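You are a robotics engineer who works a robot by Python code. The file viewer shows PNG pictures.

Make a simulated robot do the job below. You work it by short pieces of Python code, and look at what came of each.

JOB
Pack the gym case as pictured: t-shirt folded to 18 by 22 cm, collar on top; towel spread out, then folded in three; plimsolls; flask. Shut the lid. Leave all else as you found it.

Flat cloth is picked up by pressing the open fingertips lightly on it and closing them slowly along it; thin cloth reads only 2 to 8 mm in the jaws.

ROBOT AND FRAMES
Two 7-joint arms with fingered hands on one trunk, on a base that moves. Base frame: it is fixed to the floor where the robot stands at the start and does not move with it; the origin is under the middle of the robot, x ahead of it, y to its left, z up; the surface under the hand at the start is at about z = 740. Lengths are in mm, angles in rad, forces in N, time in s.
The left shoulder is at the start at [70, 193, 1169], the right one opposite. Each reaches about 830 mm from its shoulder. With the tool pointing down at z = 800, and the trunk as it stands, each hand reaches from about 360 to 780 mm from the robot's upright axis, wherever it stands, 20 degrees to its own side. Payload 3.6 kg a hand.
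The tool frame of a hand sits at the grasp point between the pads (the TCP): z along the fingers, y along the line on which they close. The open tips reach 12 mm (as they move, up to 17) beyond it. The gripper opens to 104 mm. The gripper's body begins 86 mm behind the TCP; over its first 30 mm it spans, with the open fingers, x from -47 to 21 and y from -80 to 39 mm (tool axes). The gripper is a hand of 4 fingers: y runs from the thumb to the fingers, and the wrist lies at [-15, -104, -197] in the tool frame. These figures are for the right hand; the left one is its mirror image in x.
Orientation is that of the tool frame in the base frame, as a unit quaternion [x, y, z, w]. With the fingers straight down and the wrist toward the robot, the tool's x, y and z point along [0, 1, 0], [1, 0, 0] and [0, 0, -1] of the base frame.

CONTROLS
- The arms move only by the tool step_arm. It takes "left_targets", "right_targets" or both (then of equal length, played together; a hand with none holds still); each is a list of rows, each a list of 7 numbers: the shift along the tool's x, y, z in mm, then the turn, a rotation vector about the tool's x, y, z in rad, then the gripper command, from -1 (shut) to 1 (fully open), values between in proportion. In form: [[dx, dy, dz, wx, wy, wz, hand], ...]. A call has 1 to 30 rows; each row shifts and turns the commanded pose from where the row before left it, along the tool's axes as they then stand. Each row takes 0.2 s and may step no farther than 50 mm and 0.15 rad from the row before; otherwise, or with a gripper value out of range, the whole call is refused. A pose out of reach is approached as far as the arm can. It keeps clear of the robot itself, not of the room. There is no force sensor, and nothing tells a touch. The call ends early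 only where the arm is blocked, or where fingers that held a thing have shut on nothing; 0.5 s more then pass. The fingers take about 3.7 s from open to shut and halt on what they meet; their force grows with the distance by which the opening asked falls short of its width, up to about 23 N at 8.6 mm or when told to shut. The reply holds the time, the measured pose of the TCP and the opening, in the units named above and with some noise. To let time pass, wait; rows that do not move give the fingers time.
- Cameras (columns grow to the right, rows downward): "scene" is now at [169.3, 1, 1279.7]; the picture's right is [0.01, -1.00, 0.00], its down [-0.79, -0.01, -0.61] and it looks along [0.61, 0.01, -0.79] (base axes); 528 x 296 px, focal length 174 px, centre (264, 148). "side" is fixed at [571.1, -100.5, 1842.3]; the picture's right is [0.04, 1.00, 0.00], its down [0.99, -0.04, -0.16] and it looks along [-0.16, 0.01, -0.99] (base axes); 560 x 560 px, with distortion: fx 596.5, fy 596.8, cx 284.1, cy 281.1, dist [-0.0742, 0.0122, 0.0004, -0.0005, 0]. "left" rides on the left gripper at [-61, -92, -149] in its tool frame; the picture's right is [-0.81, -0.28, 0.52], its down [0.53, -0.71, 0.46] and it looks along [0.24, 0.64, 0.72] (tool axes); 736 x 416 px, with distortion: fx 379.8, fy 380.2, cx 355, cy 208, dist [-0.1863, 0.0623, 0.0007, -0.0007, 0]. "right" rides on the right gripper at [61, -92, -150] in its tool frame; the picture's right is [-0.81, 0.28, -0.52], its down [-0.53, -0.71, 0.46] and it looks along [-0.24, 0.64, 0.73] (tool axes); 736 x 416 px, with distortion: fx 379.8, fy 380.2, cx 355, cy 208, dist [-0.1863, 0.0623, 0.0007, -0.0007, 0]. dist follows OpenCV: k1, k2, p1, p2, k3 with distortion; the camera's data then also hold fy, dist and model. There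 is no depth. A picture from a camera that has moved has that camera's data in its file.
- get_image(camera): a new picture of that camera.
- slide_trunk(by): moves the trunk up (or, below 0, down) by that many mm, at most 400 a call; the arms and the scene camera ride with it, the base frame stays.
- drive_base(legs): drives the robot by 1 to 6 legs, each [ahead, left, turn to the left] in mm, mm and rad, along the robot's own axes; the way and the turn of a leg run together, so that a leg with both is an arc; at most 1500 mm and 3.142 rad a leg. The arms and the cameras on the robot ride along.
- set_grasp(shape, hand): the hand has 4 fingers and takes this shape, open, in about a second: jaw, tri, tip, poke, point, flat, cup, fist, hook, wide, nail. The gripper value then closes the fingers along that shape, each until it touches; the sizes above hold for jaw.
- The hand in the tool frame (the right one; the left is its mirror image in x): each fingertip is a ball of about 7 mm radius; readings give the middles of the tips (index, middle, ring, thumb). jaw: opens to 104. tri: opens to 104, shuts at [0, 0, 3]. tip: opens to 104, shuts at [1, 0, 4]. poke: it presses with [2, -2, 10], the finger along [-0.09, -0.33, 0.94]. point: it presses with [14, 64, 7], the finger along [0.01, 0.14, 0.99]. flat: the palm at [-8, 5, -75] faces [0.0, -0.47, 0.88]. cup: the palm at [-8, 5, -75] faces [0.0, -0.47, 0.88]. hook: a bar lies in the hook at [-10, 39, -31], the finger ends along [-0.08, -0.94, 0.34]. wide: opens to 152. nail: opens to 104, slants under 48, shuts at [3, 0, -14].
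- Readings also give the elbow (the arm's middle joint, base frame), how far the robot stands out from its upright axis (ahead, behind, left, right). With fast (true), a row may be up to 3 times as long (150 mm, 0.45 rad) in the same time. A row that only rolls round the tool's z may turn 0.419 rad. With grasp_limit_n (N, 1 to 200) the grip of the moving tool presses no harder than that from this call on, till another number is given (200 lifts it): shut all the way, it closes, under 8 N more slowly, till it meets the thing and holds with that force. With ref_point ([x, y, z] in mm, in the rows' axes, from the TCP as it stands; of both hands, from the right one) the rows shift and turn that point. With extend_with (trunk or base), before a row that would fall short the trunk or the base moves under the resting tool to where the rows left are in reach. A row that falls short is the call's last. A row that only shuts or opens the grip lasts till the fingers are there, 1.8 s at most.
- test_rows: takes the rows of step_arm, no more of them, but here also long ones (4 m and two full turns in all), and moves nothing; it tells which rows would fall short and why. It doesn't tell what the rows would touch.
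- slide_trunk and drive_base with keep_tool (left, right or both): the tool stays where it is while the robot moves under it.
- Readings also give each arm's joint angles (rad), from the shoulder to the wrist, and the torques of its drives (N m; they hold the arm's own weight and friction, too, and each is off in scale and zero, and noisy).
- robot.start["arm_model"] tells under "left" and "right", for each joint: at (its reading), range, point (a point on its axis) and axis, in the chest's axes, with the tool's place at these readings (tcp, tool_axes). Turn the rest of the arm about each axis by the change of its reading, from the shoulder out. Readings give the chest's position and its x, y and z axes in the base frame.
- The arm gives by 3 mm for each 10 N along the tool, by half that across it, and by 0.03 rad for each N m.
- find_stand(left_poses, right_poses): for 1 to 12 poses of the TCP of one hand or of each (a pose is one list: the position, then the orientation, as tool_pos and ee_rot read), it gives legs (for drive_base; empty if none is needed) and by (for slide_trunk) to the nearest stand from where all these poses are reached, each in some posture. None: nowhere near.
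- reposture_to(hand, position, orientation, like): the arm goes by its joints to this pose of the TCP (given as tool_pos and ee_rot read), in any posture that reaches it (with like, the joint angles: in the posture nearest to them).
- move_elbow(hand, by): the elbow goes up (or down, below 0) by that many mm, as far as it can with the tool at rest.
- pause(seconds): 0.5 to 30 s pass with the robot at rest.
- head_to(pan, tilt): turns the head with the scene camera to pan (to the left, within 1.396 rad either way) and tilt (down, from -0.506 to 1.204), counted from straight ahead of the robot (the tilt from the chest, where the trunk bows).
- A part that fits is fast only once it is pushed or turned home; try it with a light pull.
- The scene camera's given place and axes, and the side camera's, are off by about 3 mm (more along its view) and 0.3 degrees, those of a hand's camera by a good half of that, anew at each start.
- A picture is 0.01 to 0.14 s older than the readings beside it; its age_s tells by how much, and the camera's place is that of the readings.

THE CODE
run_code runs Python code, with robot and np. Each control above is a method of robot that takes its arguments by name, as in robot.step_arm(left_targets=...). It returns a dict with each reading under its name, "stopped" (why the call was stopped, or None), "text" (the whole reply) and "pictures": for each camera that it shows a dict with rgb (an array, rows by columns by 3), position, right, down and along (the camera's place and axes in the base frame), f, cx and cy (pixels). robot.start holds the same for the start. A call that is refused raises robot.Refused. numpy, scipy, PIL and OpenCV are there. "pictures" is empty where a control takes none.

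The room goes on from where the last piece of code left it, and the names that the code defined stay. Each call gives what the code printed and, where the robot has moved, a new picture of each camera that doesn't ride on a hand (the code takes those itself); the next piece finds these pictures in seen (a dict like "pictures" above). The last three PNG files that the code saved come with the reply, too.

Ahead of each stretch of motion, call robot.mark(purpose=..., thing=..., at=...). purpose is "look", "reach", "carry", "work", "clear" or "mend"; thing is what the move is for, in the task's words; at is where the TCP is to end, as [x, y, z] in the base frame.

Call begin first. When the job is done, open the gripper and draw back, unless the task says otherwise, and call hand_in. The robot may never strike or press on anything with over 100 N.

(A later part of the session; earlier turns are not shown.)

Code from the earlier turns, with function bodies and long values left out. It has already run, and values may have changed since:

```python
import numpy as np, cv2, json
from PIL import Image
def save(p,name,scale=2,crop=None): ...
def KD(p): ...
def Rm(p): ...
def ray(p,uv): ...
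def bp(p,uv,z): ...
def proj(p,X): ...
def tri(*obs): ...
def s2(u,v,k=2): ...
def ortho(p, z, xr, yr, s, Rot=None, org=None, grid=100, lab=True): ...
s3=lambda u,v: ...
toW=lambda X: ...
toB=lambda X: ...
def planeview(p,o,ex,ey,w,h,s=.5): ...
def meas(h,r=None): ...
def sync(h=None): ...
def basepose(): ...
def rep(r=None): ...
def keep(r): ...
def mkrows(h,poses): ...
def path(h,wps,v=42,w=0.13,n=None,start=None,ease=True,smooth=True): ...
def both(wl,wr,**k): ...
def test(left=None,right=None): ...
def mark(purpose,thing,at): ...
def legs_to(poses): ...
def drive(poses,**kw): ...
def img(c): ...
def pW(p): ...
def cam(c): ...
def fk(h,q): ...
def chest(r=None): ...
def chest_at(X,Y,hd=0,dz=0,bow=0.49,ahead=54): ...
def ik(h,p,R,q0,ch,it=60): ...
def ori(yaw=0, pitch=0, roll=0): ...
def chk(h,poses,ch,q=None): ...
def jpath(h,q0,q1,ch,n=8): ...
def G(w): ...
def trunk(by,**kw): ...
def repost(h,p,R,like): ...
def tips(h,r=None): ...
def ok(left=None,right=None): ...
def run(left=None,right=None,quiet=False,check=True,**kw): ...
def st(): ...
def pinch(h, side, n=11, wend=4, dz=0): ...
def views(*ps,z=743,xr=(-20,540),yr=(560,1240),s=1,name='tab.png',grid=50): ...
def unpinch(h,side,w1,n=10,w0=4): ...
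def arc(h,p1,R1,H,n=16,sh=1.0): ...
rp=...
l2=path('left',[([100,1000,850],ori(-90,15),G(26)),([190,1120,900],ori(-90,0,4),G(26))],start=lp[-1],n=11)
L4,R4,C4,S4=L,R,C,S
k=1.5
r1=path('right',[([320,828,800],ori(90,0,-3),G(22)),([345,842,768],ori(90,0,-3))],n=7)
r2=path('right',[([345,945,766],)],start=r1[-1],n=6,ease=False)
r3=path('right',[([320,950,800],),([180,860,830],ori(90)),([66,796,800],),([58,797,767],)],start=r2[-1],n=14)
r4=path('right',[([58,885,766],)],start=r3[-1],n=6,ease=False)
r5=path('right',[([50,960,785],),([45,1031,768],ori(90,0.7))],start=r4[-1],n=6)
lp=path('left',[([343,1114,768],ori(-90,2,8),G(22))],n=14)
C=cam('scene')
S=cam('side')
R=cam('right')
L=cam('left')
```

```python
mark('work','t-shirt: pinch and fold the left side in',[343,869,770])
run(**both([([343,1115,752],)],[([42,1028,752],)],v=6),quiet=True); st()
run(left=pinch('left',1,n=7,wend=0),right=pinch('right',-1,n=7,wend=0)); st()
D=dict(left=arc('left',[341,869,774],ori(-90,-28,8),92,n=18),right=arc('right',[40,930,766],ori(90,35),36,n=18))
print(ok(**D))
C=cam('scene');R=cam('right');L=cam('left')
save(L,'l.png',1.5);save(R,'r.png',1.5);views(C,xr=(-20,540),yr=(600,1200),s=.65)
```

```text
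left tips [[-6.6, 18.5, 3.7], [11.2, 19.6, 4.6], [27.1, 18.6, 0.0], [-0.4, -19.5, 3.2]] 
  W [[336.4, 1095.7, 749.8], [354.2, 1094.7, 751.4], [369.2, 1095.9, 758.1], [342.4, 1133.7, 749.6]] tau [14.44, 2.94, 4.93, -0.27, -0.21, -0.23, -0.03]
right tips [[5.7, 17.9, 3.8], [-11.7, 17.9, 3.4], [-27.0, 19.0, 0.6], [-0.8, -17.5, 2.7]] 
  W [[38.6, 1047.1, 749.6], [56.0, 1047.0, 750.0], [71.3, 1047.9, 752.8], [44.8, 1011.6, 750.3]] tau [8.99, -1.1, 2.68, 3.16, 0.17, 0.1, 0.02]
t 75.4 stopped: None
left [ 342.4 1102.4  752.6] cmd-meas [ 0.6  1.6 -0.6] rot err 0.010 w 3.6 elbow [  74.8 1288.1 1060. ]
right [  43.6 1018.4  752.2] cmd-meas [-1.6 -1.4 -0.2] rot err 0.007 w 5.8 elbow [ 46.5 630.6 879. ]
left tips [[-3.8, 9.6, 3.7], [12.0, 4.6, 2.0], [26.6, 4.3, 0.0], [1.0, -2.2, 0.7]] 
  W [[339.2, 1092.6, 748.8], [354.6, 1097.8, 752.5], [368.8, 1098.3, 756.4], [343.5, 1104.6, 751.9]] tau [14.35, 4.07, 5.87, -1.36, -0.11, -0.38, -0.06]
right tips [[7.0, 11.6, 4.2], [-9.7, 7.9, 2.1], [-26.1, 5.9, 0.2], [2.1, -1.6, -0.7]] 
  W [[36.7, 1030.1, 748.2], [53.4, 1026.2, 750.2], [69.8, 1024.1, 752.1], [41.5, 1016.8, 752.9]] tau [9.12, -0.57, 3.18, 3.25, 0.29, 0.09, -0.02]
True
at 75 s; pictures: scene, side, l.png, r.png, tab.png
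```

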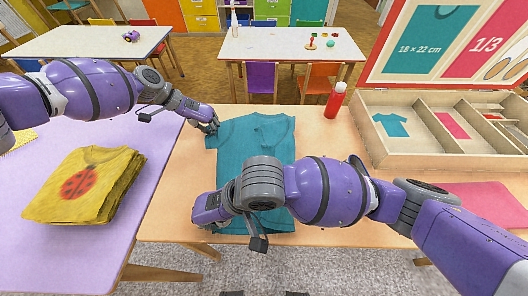

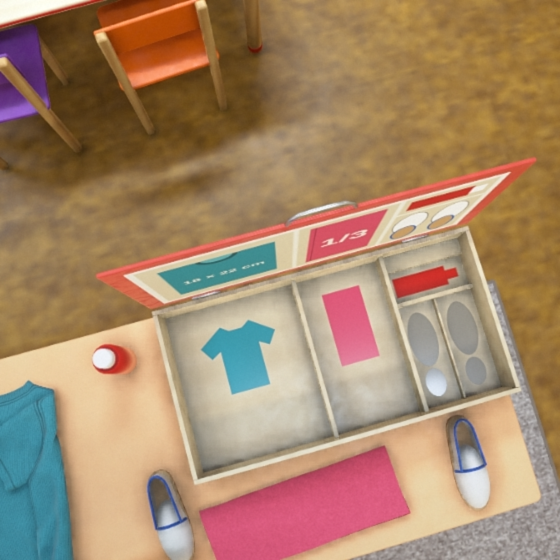

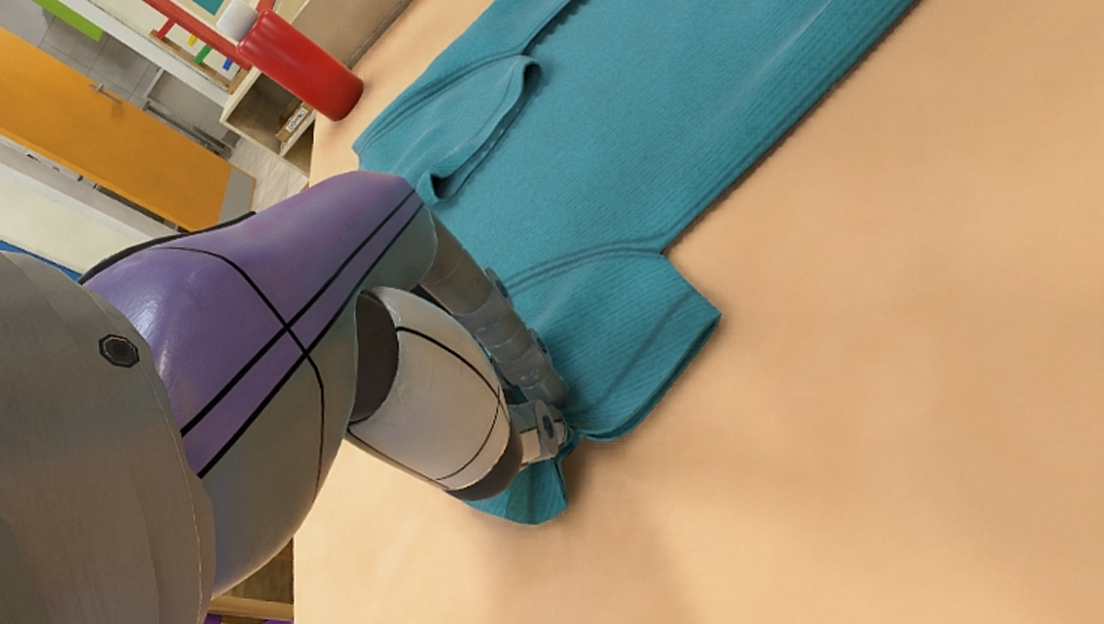

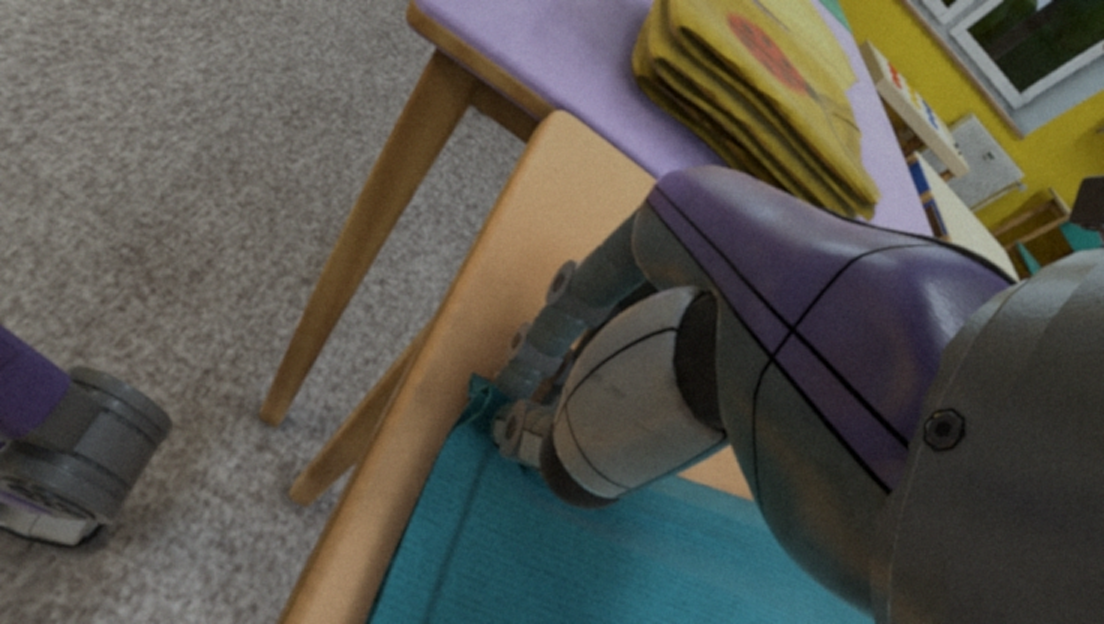

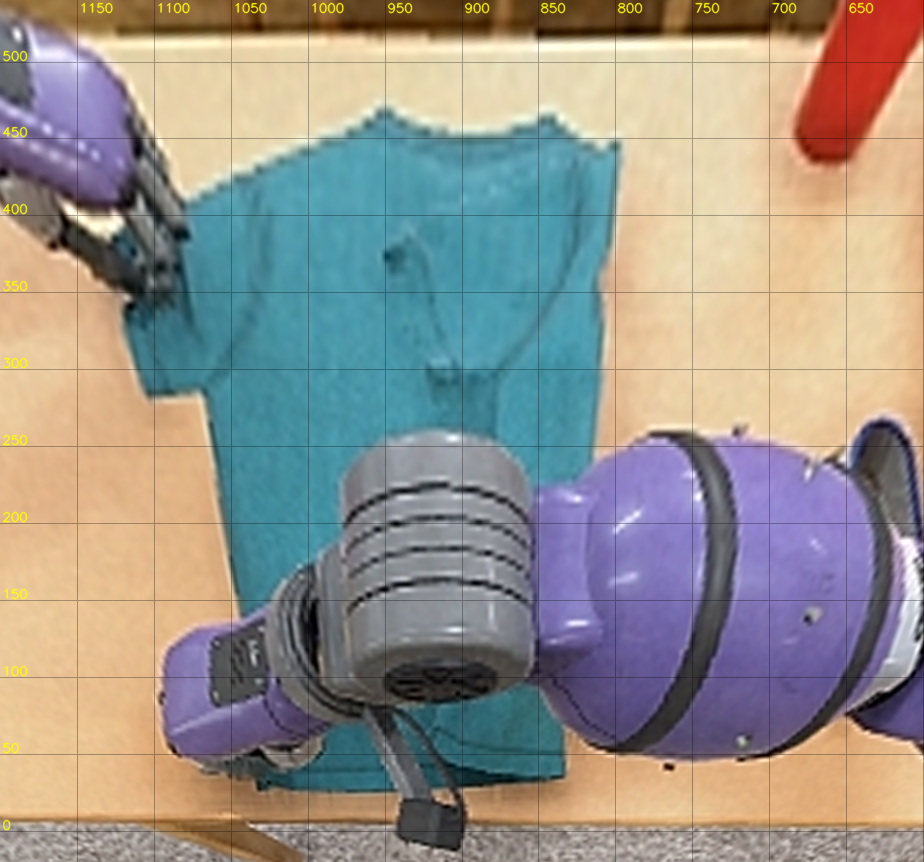

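```python
D=dict(left=arc('left',[343,878,774],ori(-90,-28,8),88,n=18),right=arc('right',[38,929,766],ori(90,35),36,n=18))
run(**D); st()
C=cam('scene');R=cam('right');L=cam('left');S=cam('side')
save(L,'l.png',1.5);save(R,'r.png',1.5);views(C,S,xr=(-20,540),yr=(600,1200),s=.65)
```

```text
t 79.5 stopped: None
left [342.8 877.2 773.9] cmd-meas [0.2 0.8 0.1] rot err 0.004 w 1.1 elbow [ 141.1 1071.7 1101. ]
right [ 39.7 929.7 764.8] cmd-meas [-1.7 -0.7  1.2] rot err 0.005 w 5.0 elbow [-64.6 472.1 918. ]
left tips [[-1.0, 9.7, 4.3], [11.7, 5.5, 2.0], [27.5, 2.4, 1.1], [2.2, -2.3, 1.0]] 
  W [[342.4, 870.7, 765.5], [354.6, 872.5, 771.0], [370.1, 873.8, 775.2], [345.1, 879.6, 774.4]] tau [17.26, 3.43, 5.32, -2.32, -0.37, -0.22, -0.03]
right tips [[4.6, 10.9, 3.3], [-10.6, 8.5, 2.8], [-26.8, 5.3, -0.1], [-0.1, -0.8, 0.2]] 
  W [[35.2, 940.6, 768.3], [50.4, 938.2, 767.4], [66.6, 933.9, 767.9], [39.8, 929.2, 764.2]] tau [7.05, 4.06, 3.96, 4.44, 0.42, 0.36, 0.01]
at 80 s; pictures: scene, side, l.png, r.png, tab.png
```

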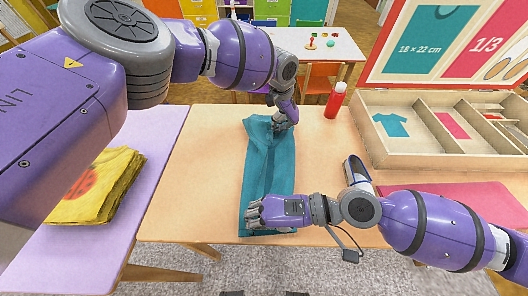

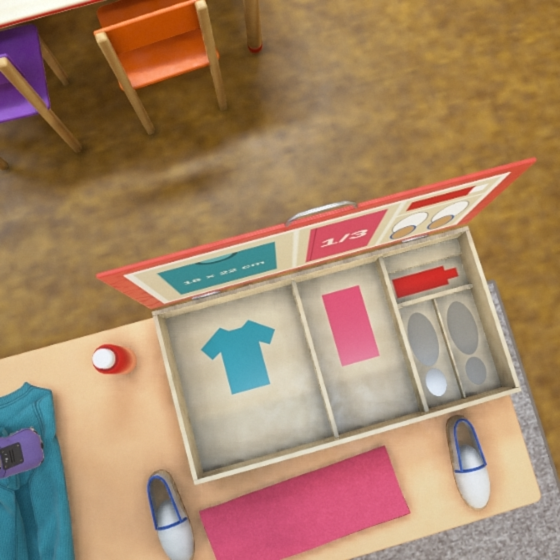

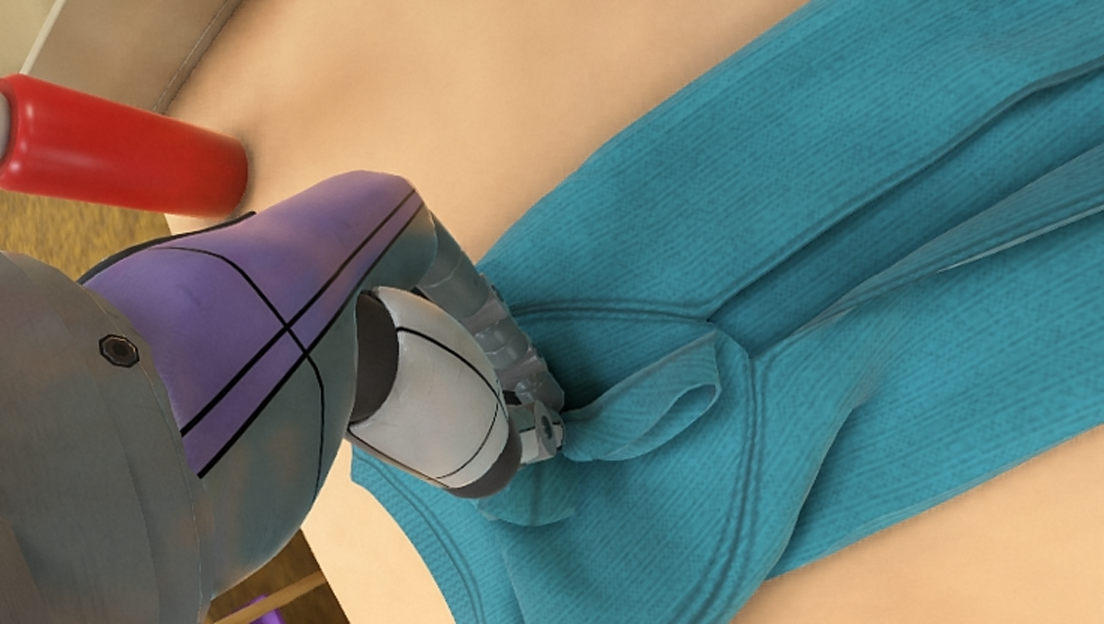

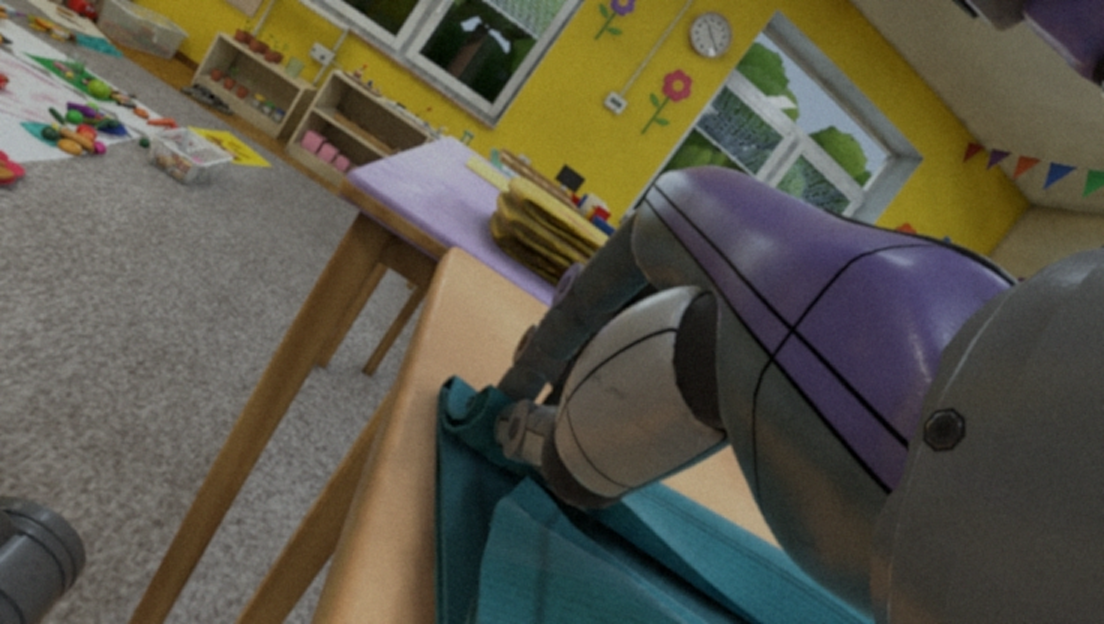

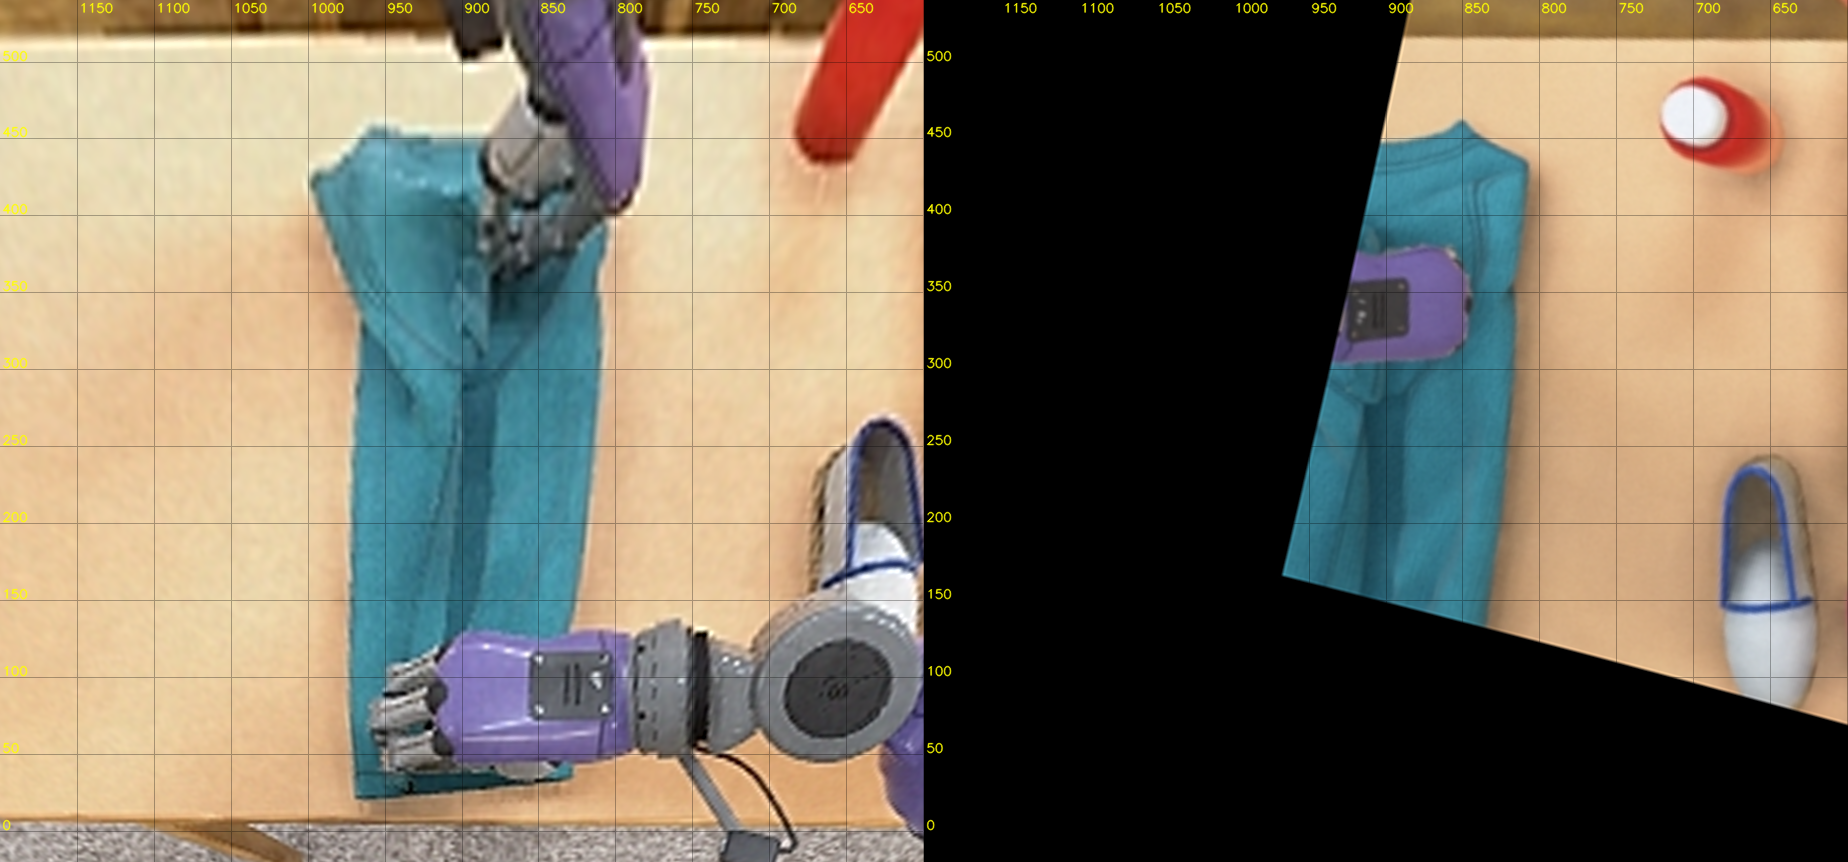

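```python
mark('work','t-shirt: set the left fold to width',[333,900,770])
D=both([([338,910,805],ori(-90,-22,8)),([335,955,822],ori(-90,-15,8)),([333,922,795],ori(-90,-24,8)),([332,900,772],ori(-90,-28,8))],
       [([39,950,784],ori(90,30)),([39,980,790],ori(90,22)),([39,958,778],ori(90,31)),([39,944,764],ori(90,35))],v=18)
run(**D)
C=cam('scene');R=cam('right');L=cam('left');S=cam('side')
save(L,'l.png',1.5);save(R,'r.png',1.5);views(C,S,xr=(-20,540),yr=(600,1200),s=.65)
```

```text
t 82.7 stopped: None
left [331.8 899.3 771.8] cmd-meas [0.2 0.7 0.2] rot err 0.006 w 1.1 elbow [ 142.  1101.3 1104. ]
right [ 40.8 944.9 762.6] cmd-meas [-1.8 -0.9  1.4] rot err 0.004 w 5.0 elbow [-43.3 479.4 921. ]
at 83 s; pictures: scene, side, l.png, r.png, tab.png
```

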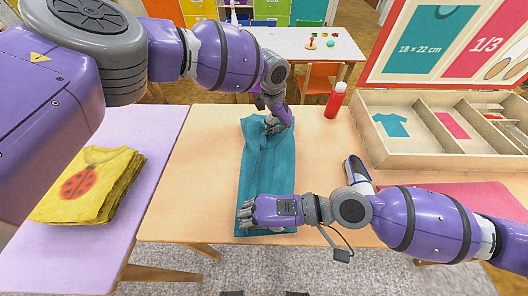

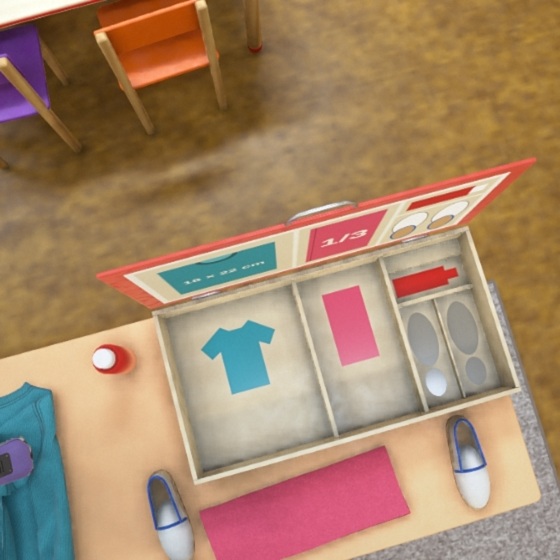

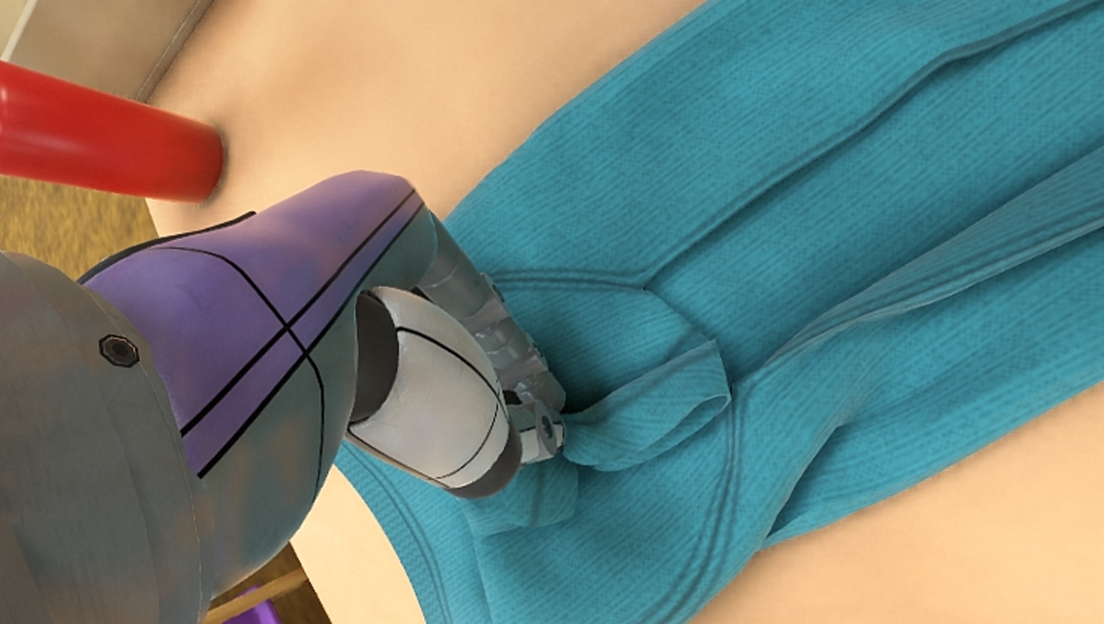

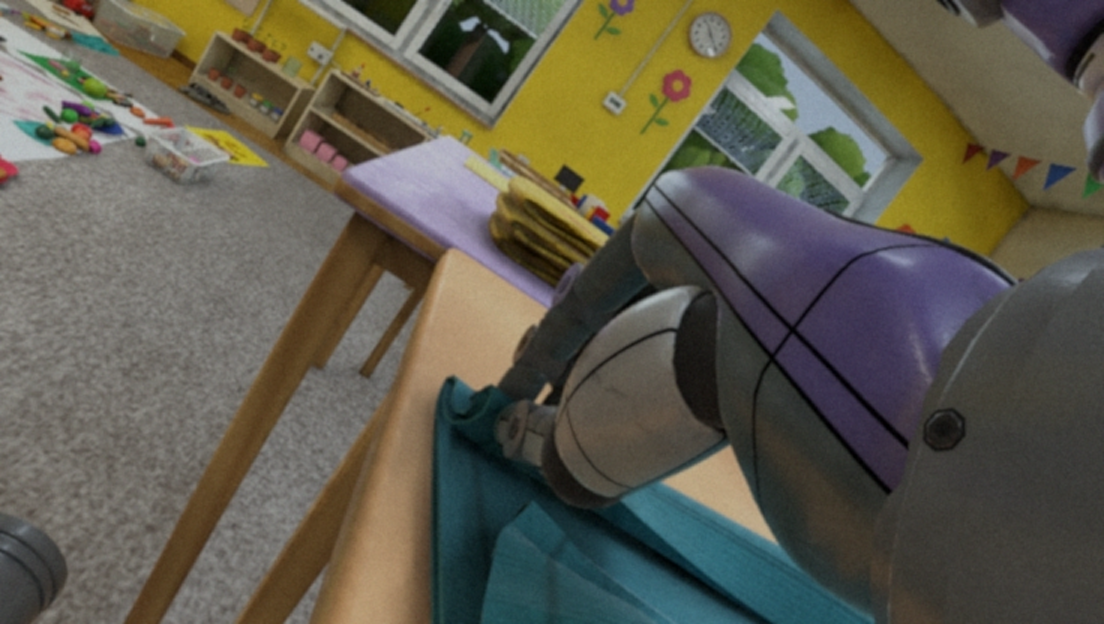

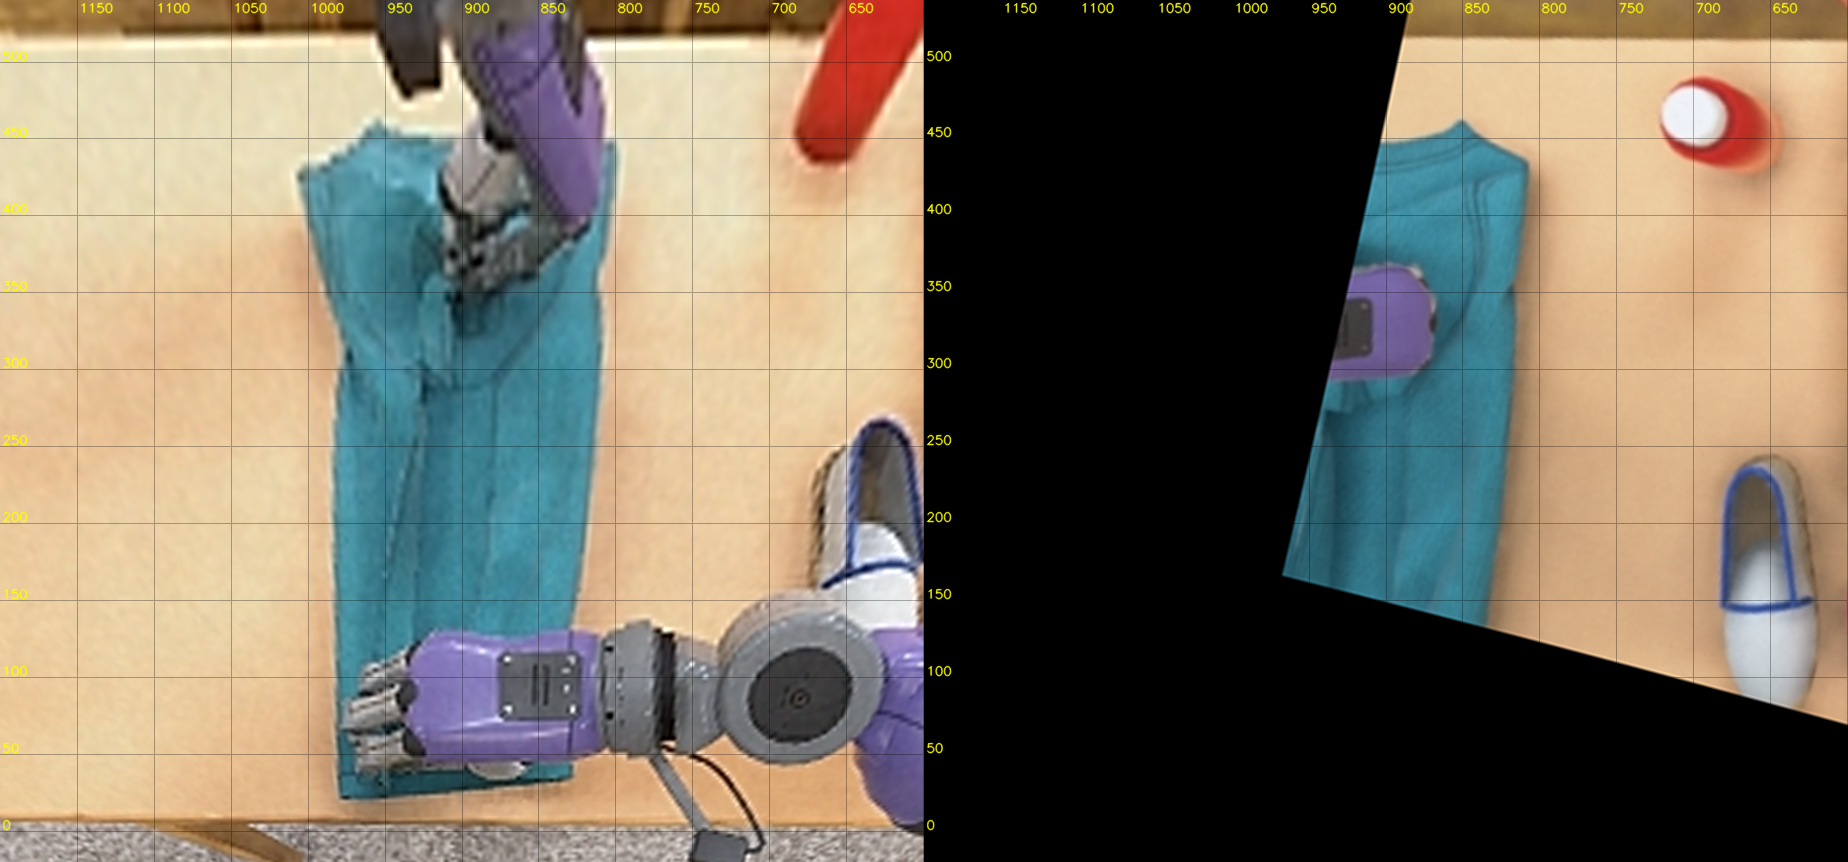

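```python
mark('clear','t-shirt, left side',[330,900,850])
rp=path('right',[([39,945,766],ori(90,30),G(24))],n=5,ease=False)
rp+=path('right',[([42,925,772],ori(90,12)),([44,909,771],ori(90,5))],start=rp[-1],n=5,ease=False)
rp+=path('right',[([46,907,795],),([70,850,830],ori(90,5))],start=rp[-1],n=7)
lp=path('left',[([333,899,776],ori(-90,-26,8),G(24))],n=5,ease=False)
lp+=path('left',[([337,870,779],ori(-90,-10,6)),([338,846,778],ori(-90,-4,6))],start=lp[-1],n=5,ease=False)
lp+=path('left',[([338,845,805],),([345,985,870],ori(-70,0,4))],start=lp[-1],n=7)
run(left=lp,right=rp)
C=cam('scene');R=cam('right');L=cam('left');S=cam('side')
save(L,'l.png',1.5);save(R,'r.png',1.5);views(C,S,xr=(-20,540),yr=(600,1200),s=.65)
```

```text
t 86.6 stopped: None
left [344.4 984.8 869.7] cmd-meas [0.6 0.2 0.3] rot err 0.011 w 23.8 elbow [  91.  1265.7 1123. ]
right [ 70.8 850.6 828.7] cmd-meas [-0.8 -0.6  1.3] rot err 0.008 w 23.4 elbow [-12.8 456.6 995. ]
at 87 s; pictures: scene, side, l.png, r.png, tab.png
```

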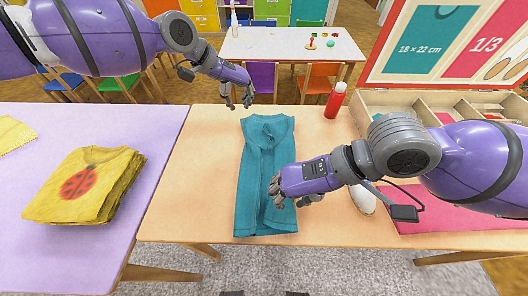

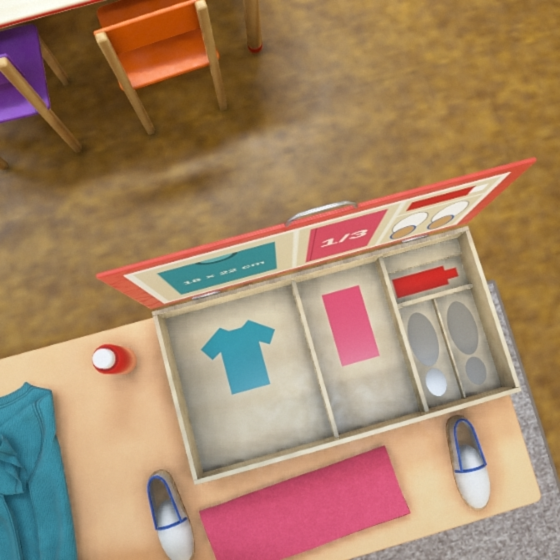

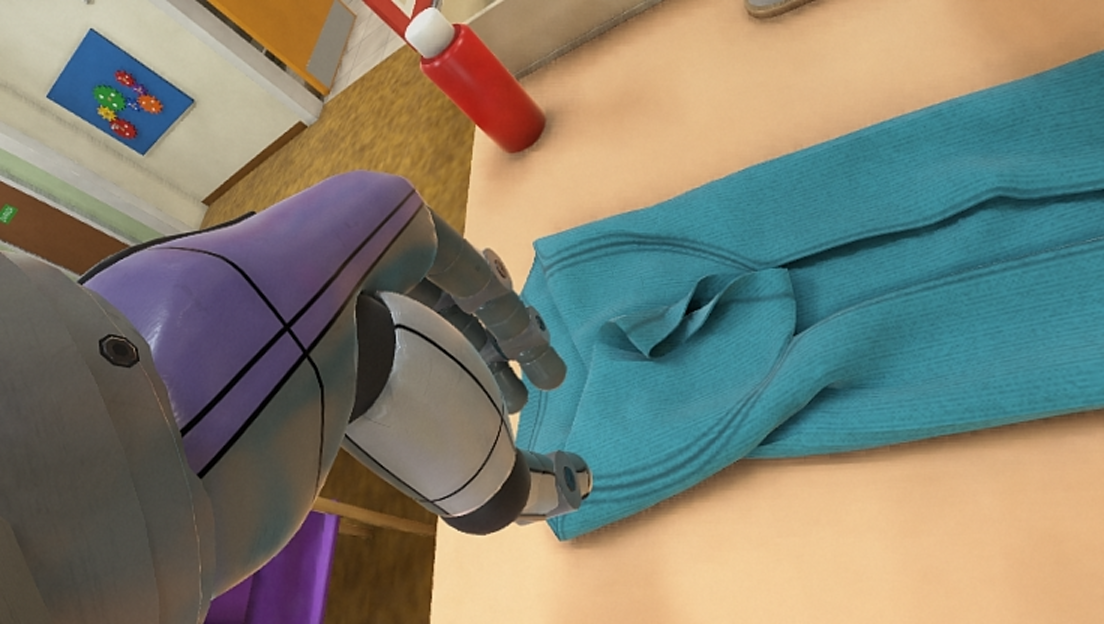

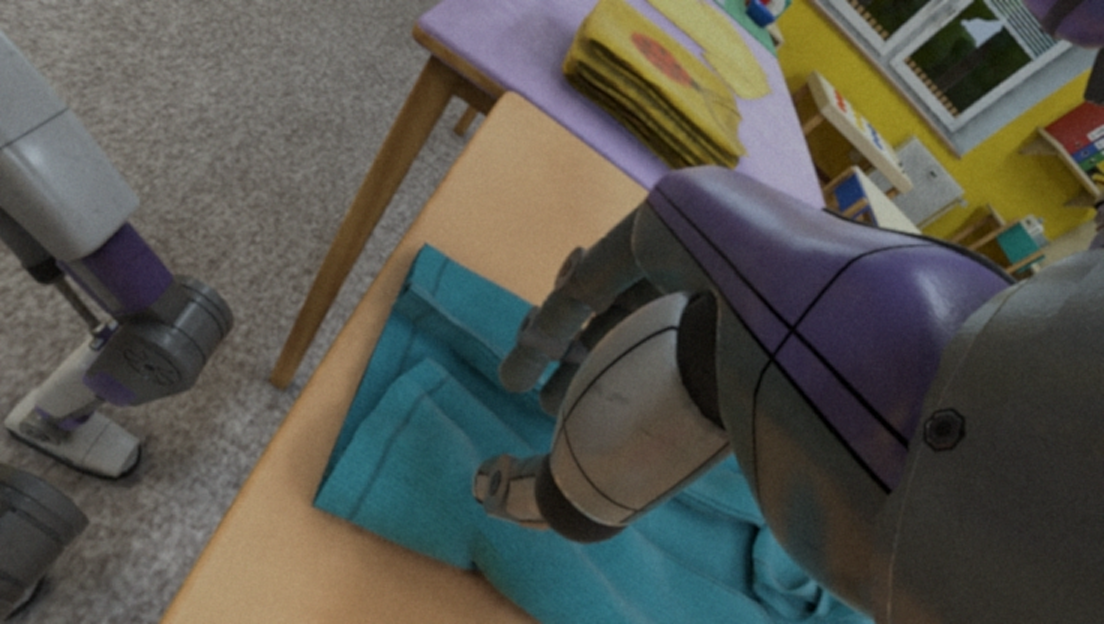

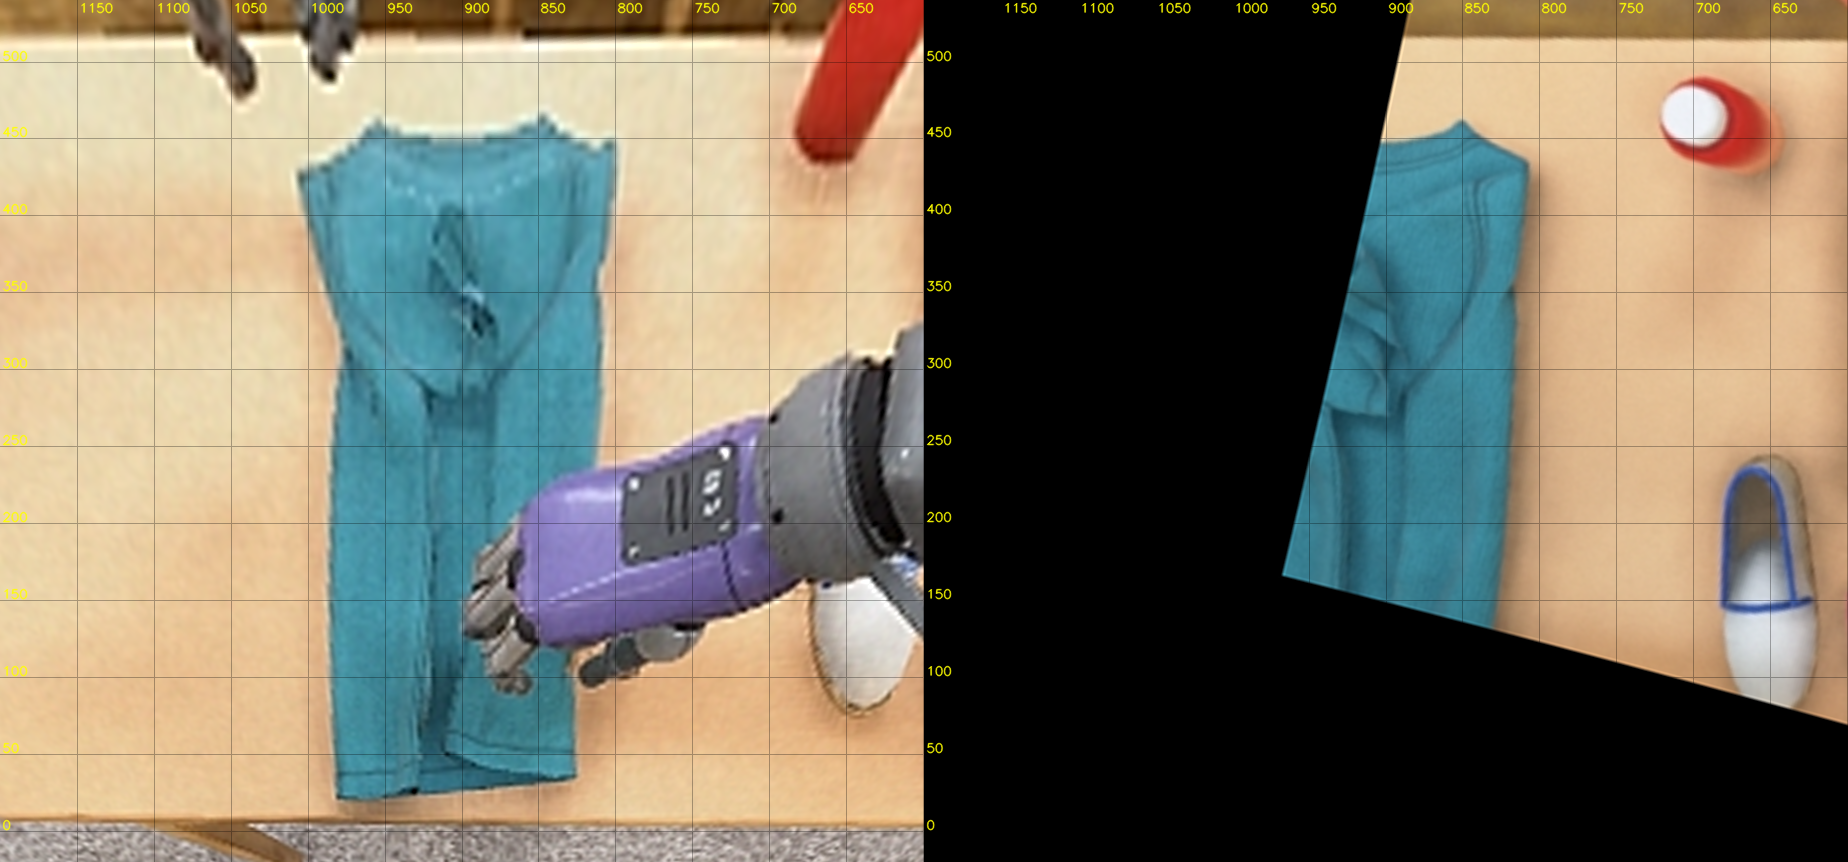

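```python
mark('work','t-shirt: even out the hem width and lay the cuff flat',[66,818,760])
rp=path('right',[([66,868,790],ori(90,0)),([66,867,760],)],n=6)
rp+=path('right',[([66,819,760],)],start=rp[-1],n=6,ease=False)
rp+=path('right',[([66,818,785],),([110,800,830],)],start=rp[-1],n=5)
lp=path('left',[([358,968,800],ori(-85,-10,4)),([360,960,775],ori(-90,-10,4))],n=6)
lp+=path('left',[([362,868,774],)],start=lp[-1],n=6,ease=False)
lp+=path('left',[([362,866,800],),([370,950,860],ori(-65,0,4))],start=lp[-1],n=5)
run(left=lp,right=rp)
C=cam('scene');R=cam('right');L=cam('left');S=cam('side')
save(L,'l.png',1.5);save(R,'r.png',1.5);views(C,S,xr=(-20,540),yr=(600,1200),s=.65)
```

```text
t 90.5 stopped: None
left [369.8 949.6 859.7] cmd-meas [0.2 0.4 0.3] rot err 0.010 w 23.8 elbow [ 111.7 1227.8 1126. ]
right [111.1 800.4 829.6] cmd-meas [-1.1 -0.4  0.4] rot err 0.008 w 23.4 elbow [ -19.7  444.9 1019. ]
at 90 s; pictures: scene, side, l.png, r.png, tab.png
```

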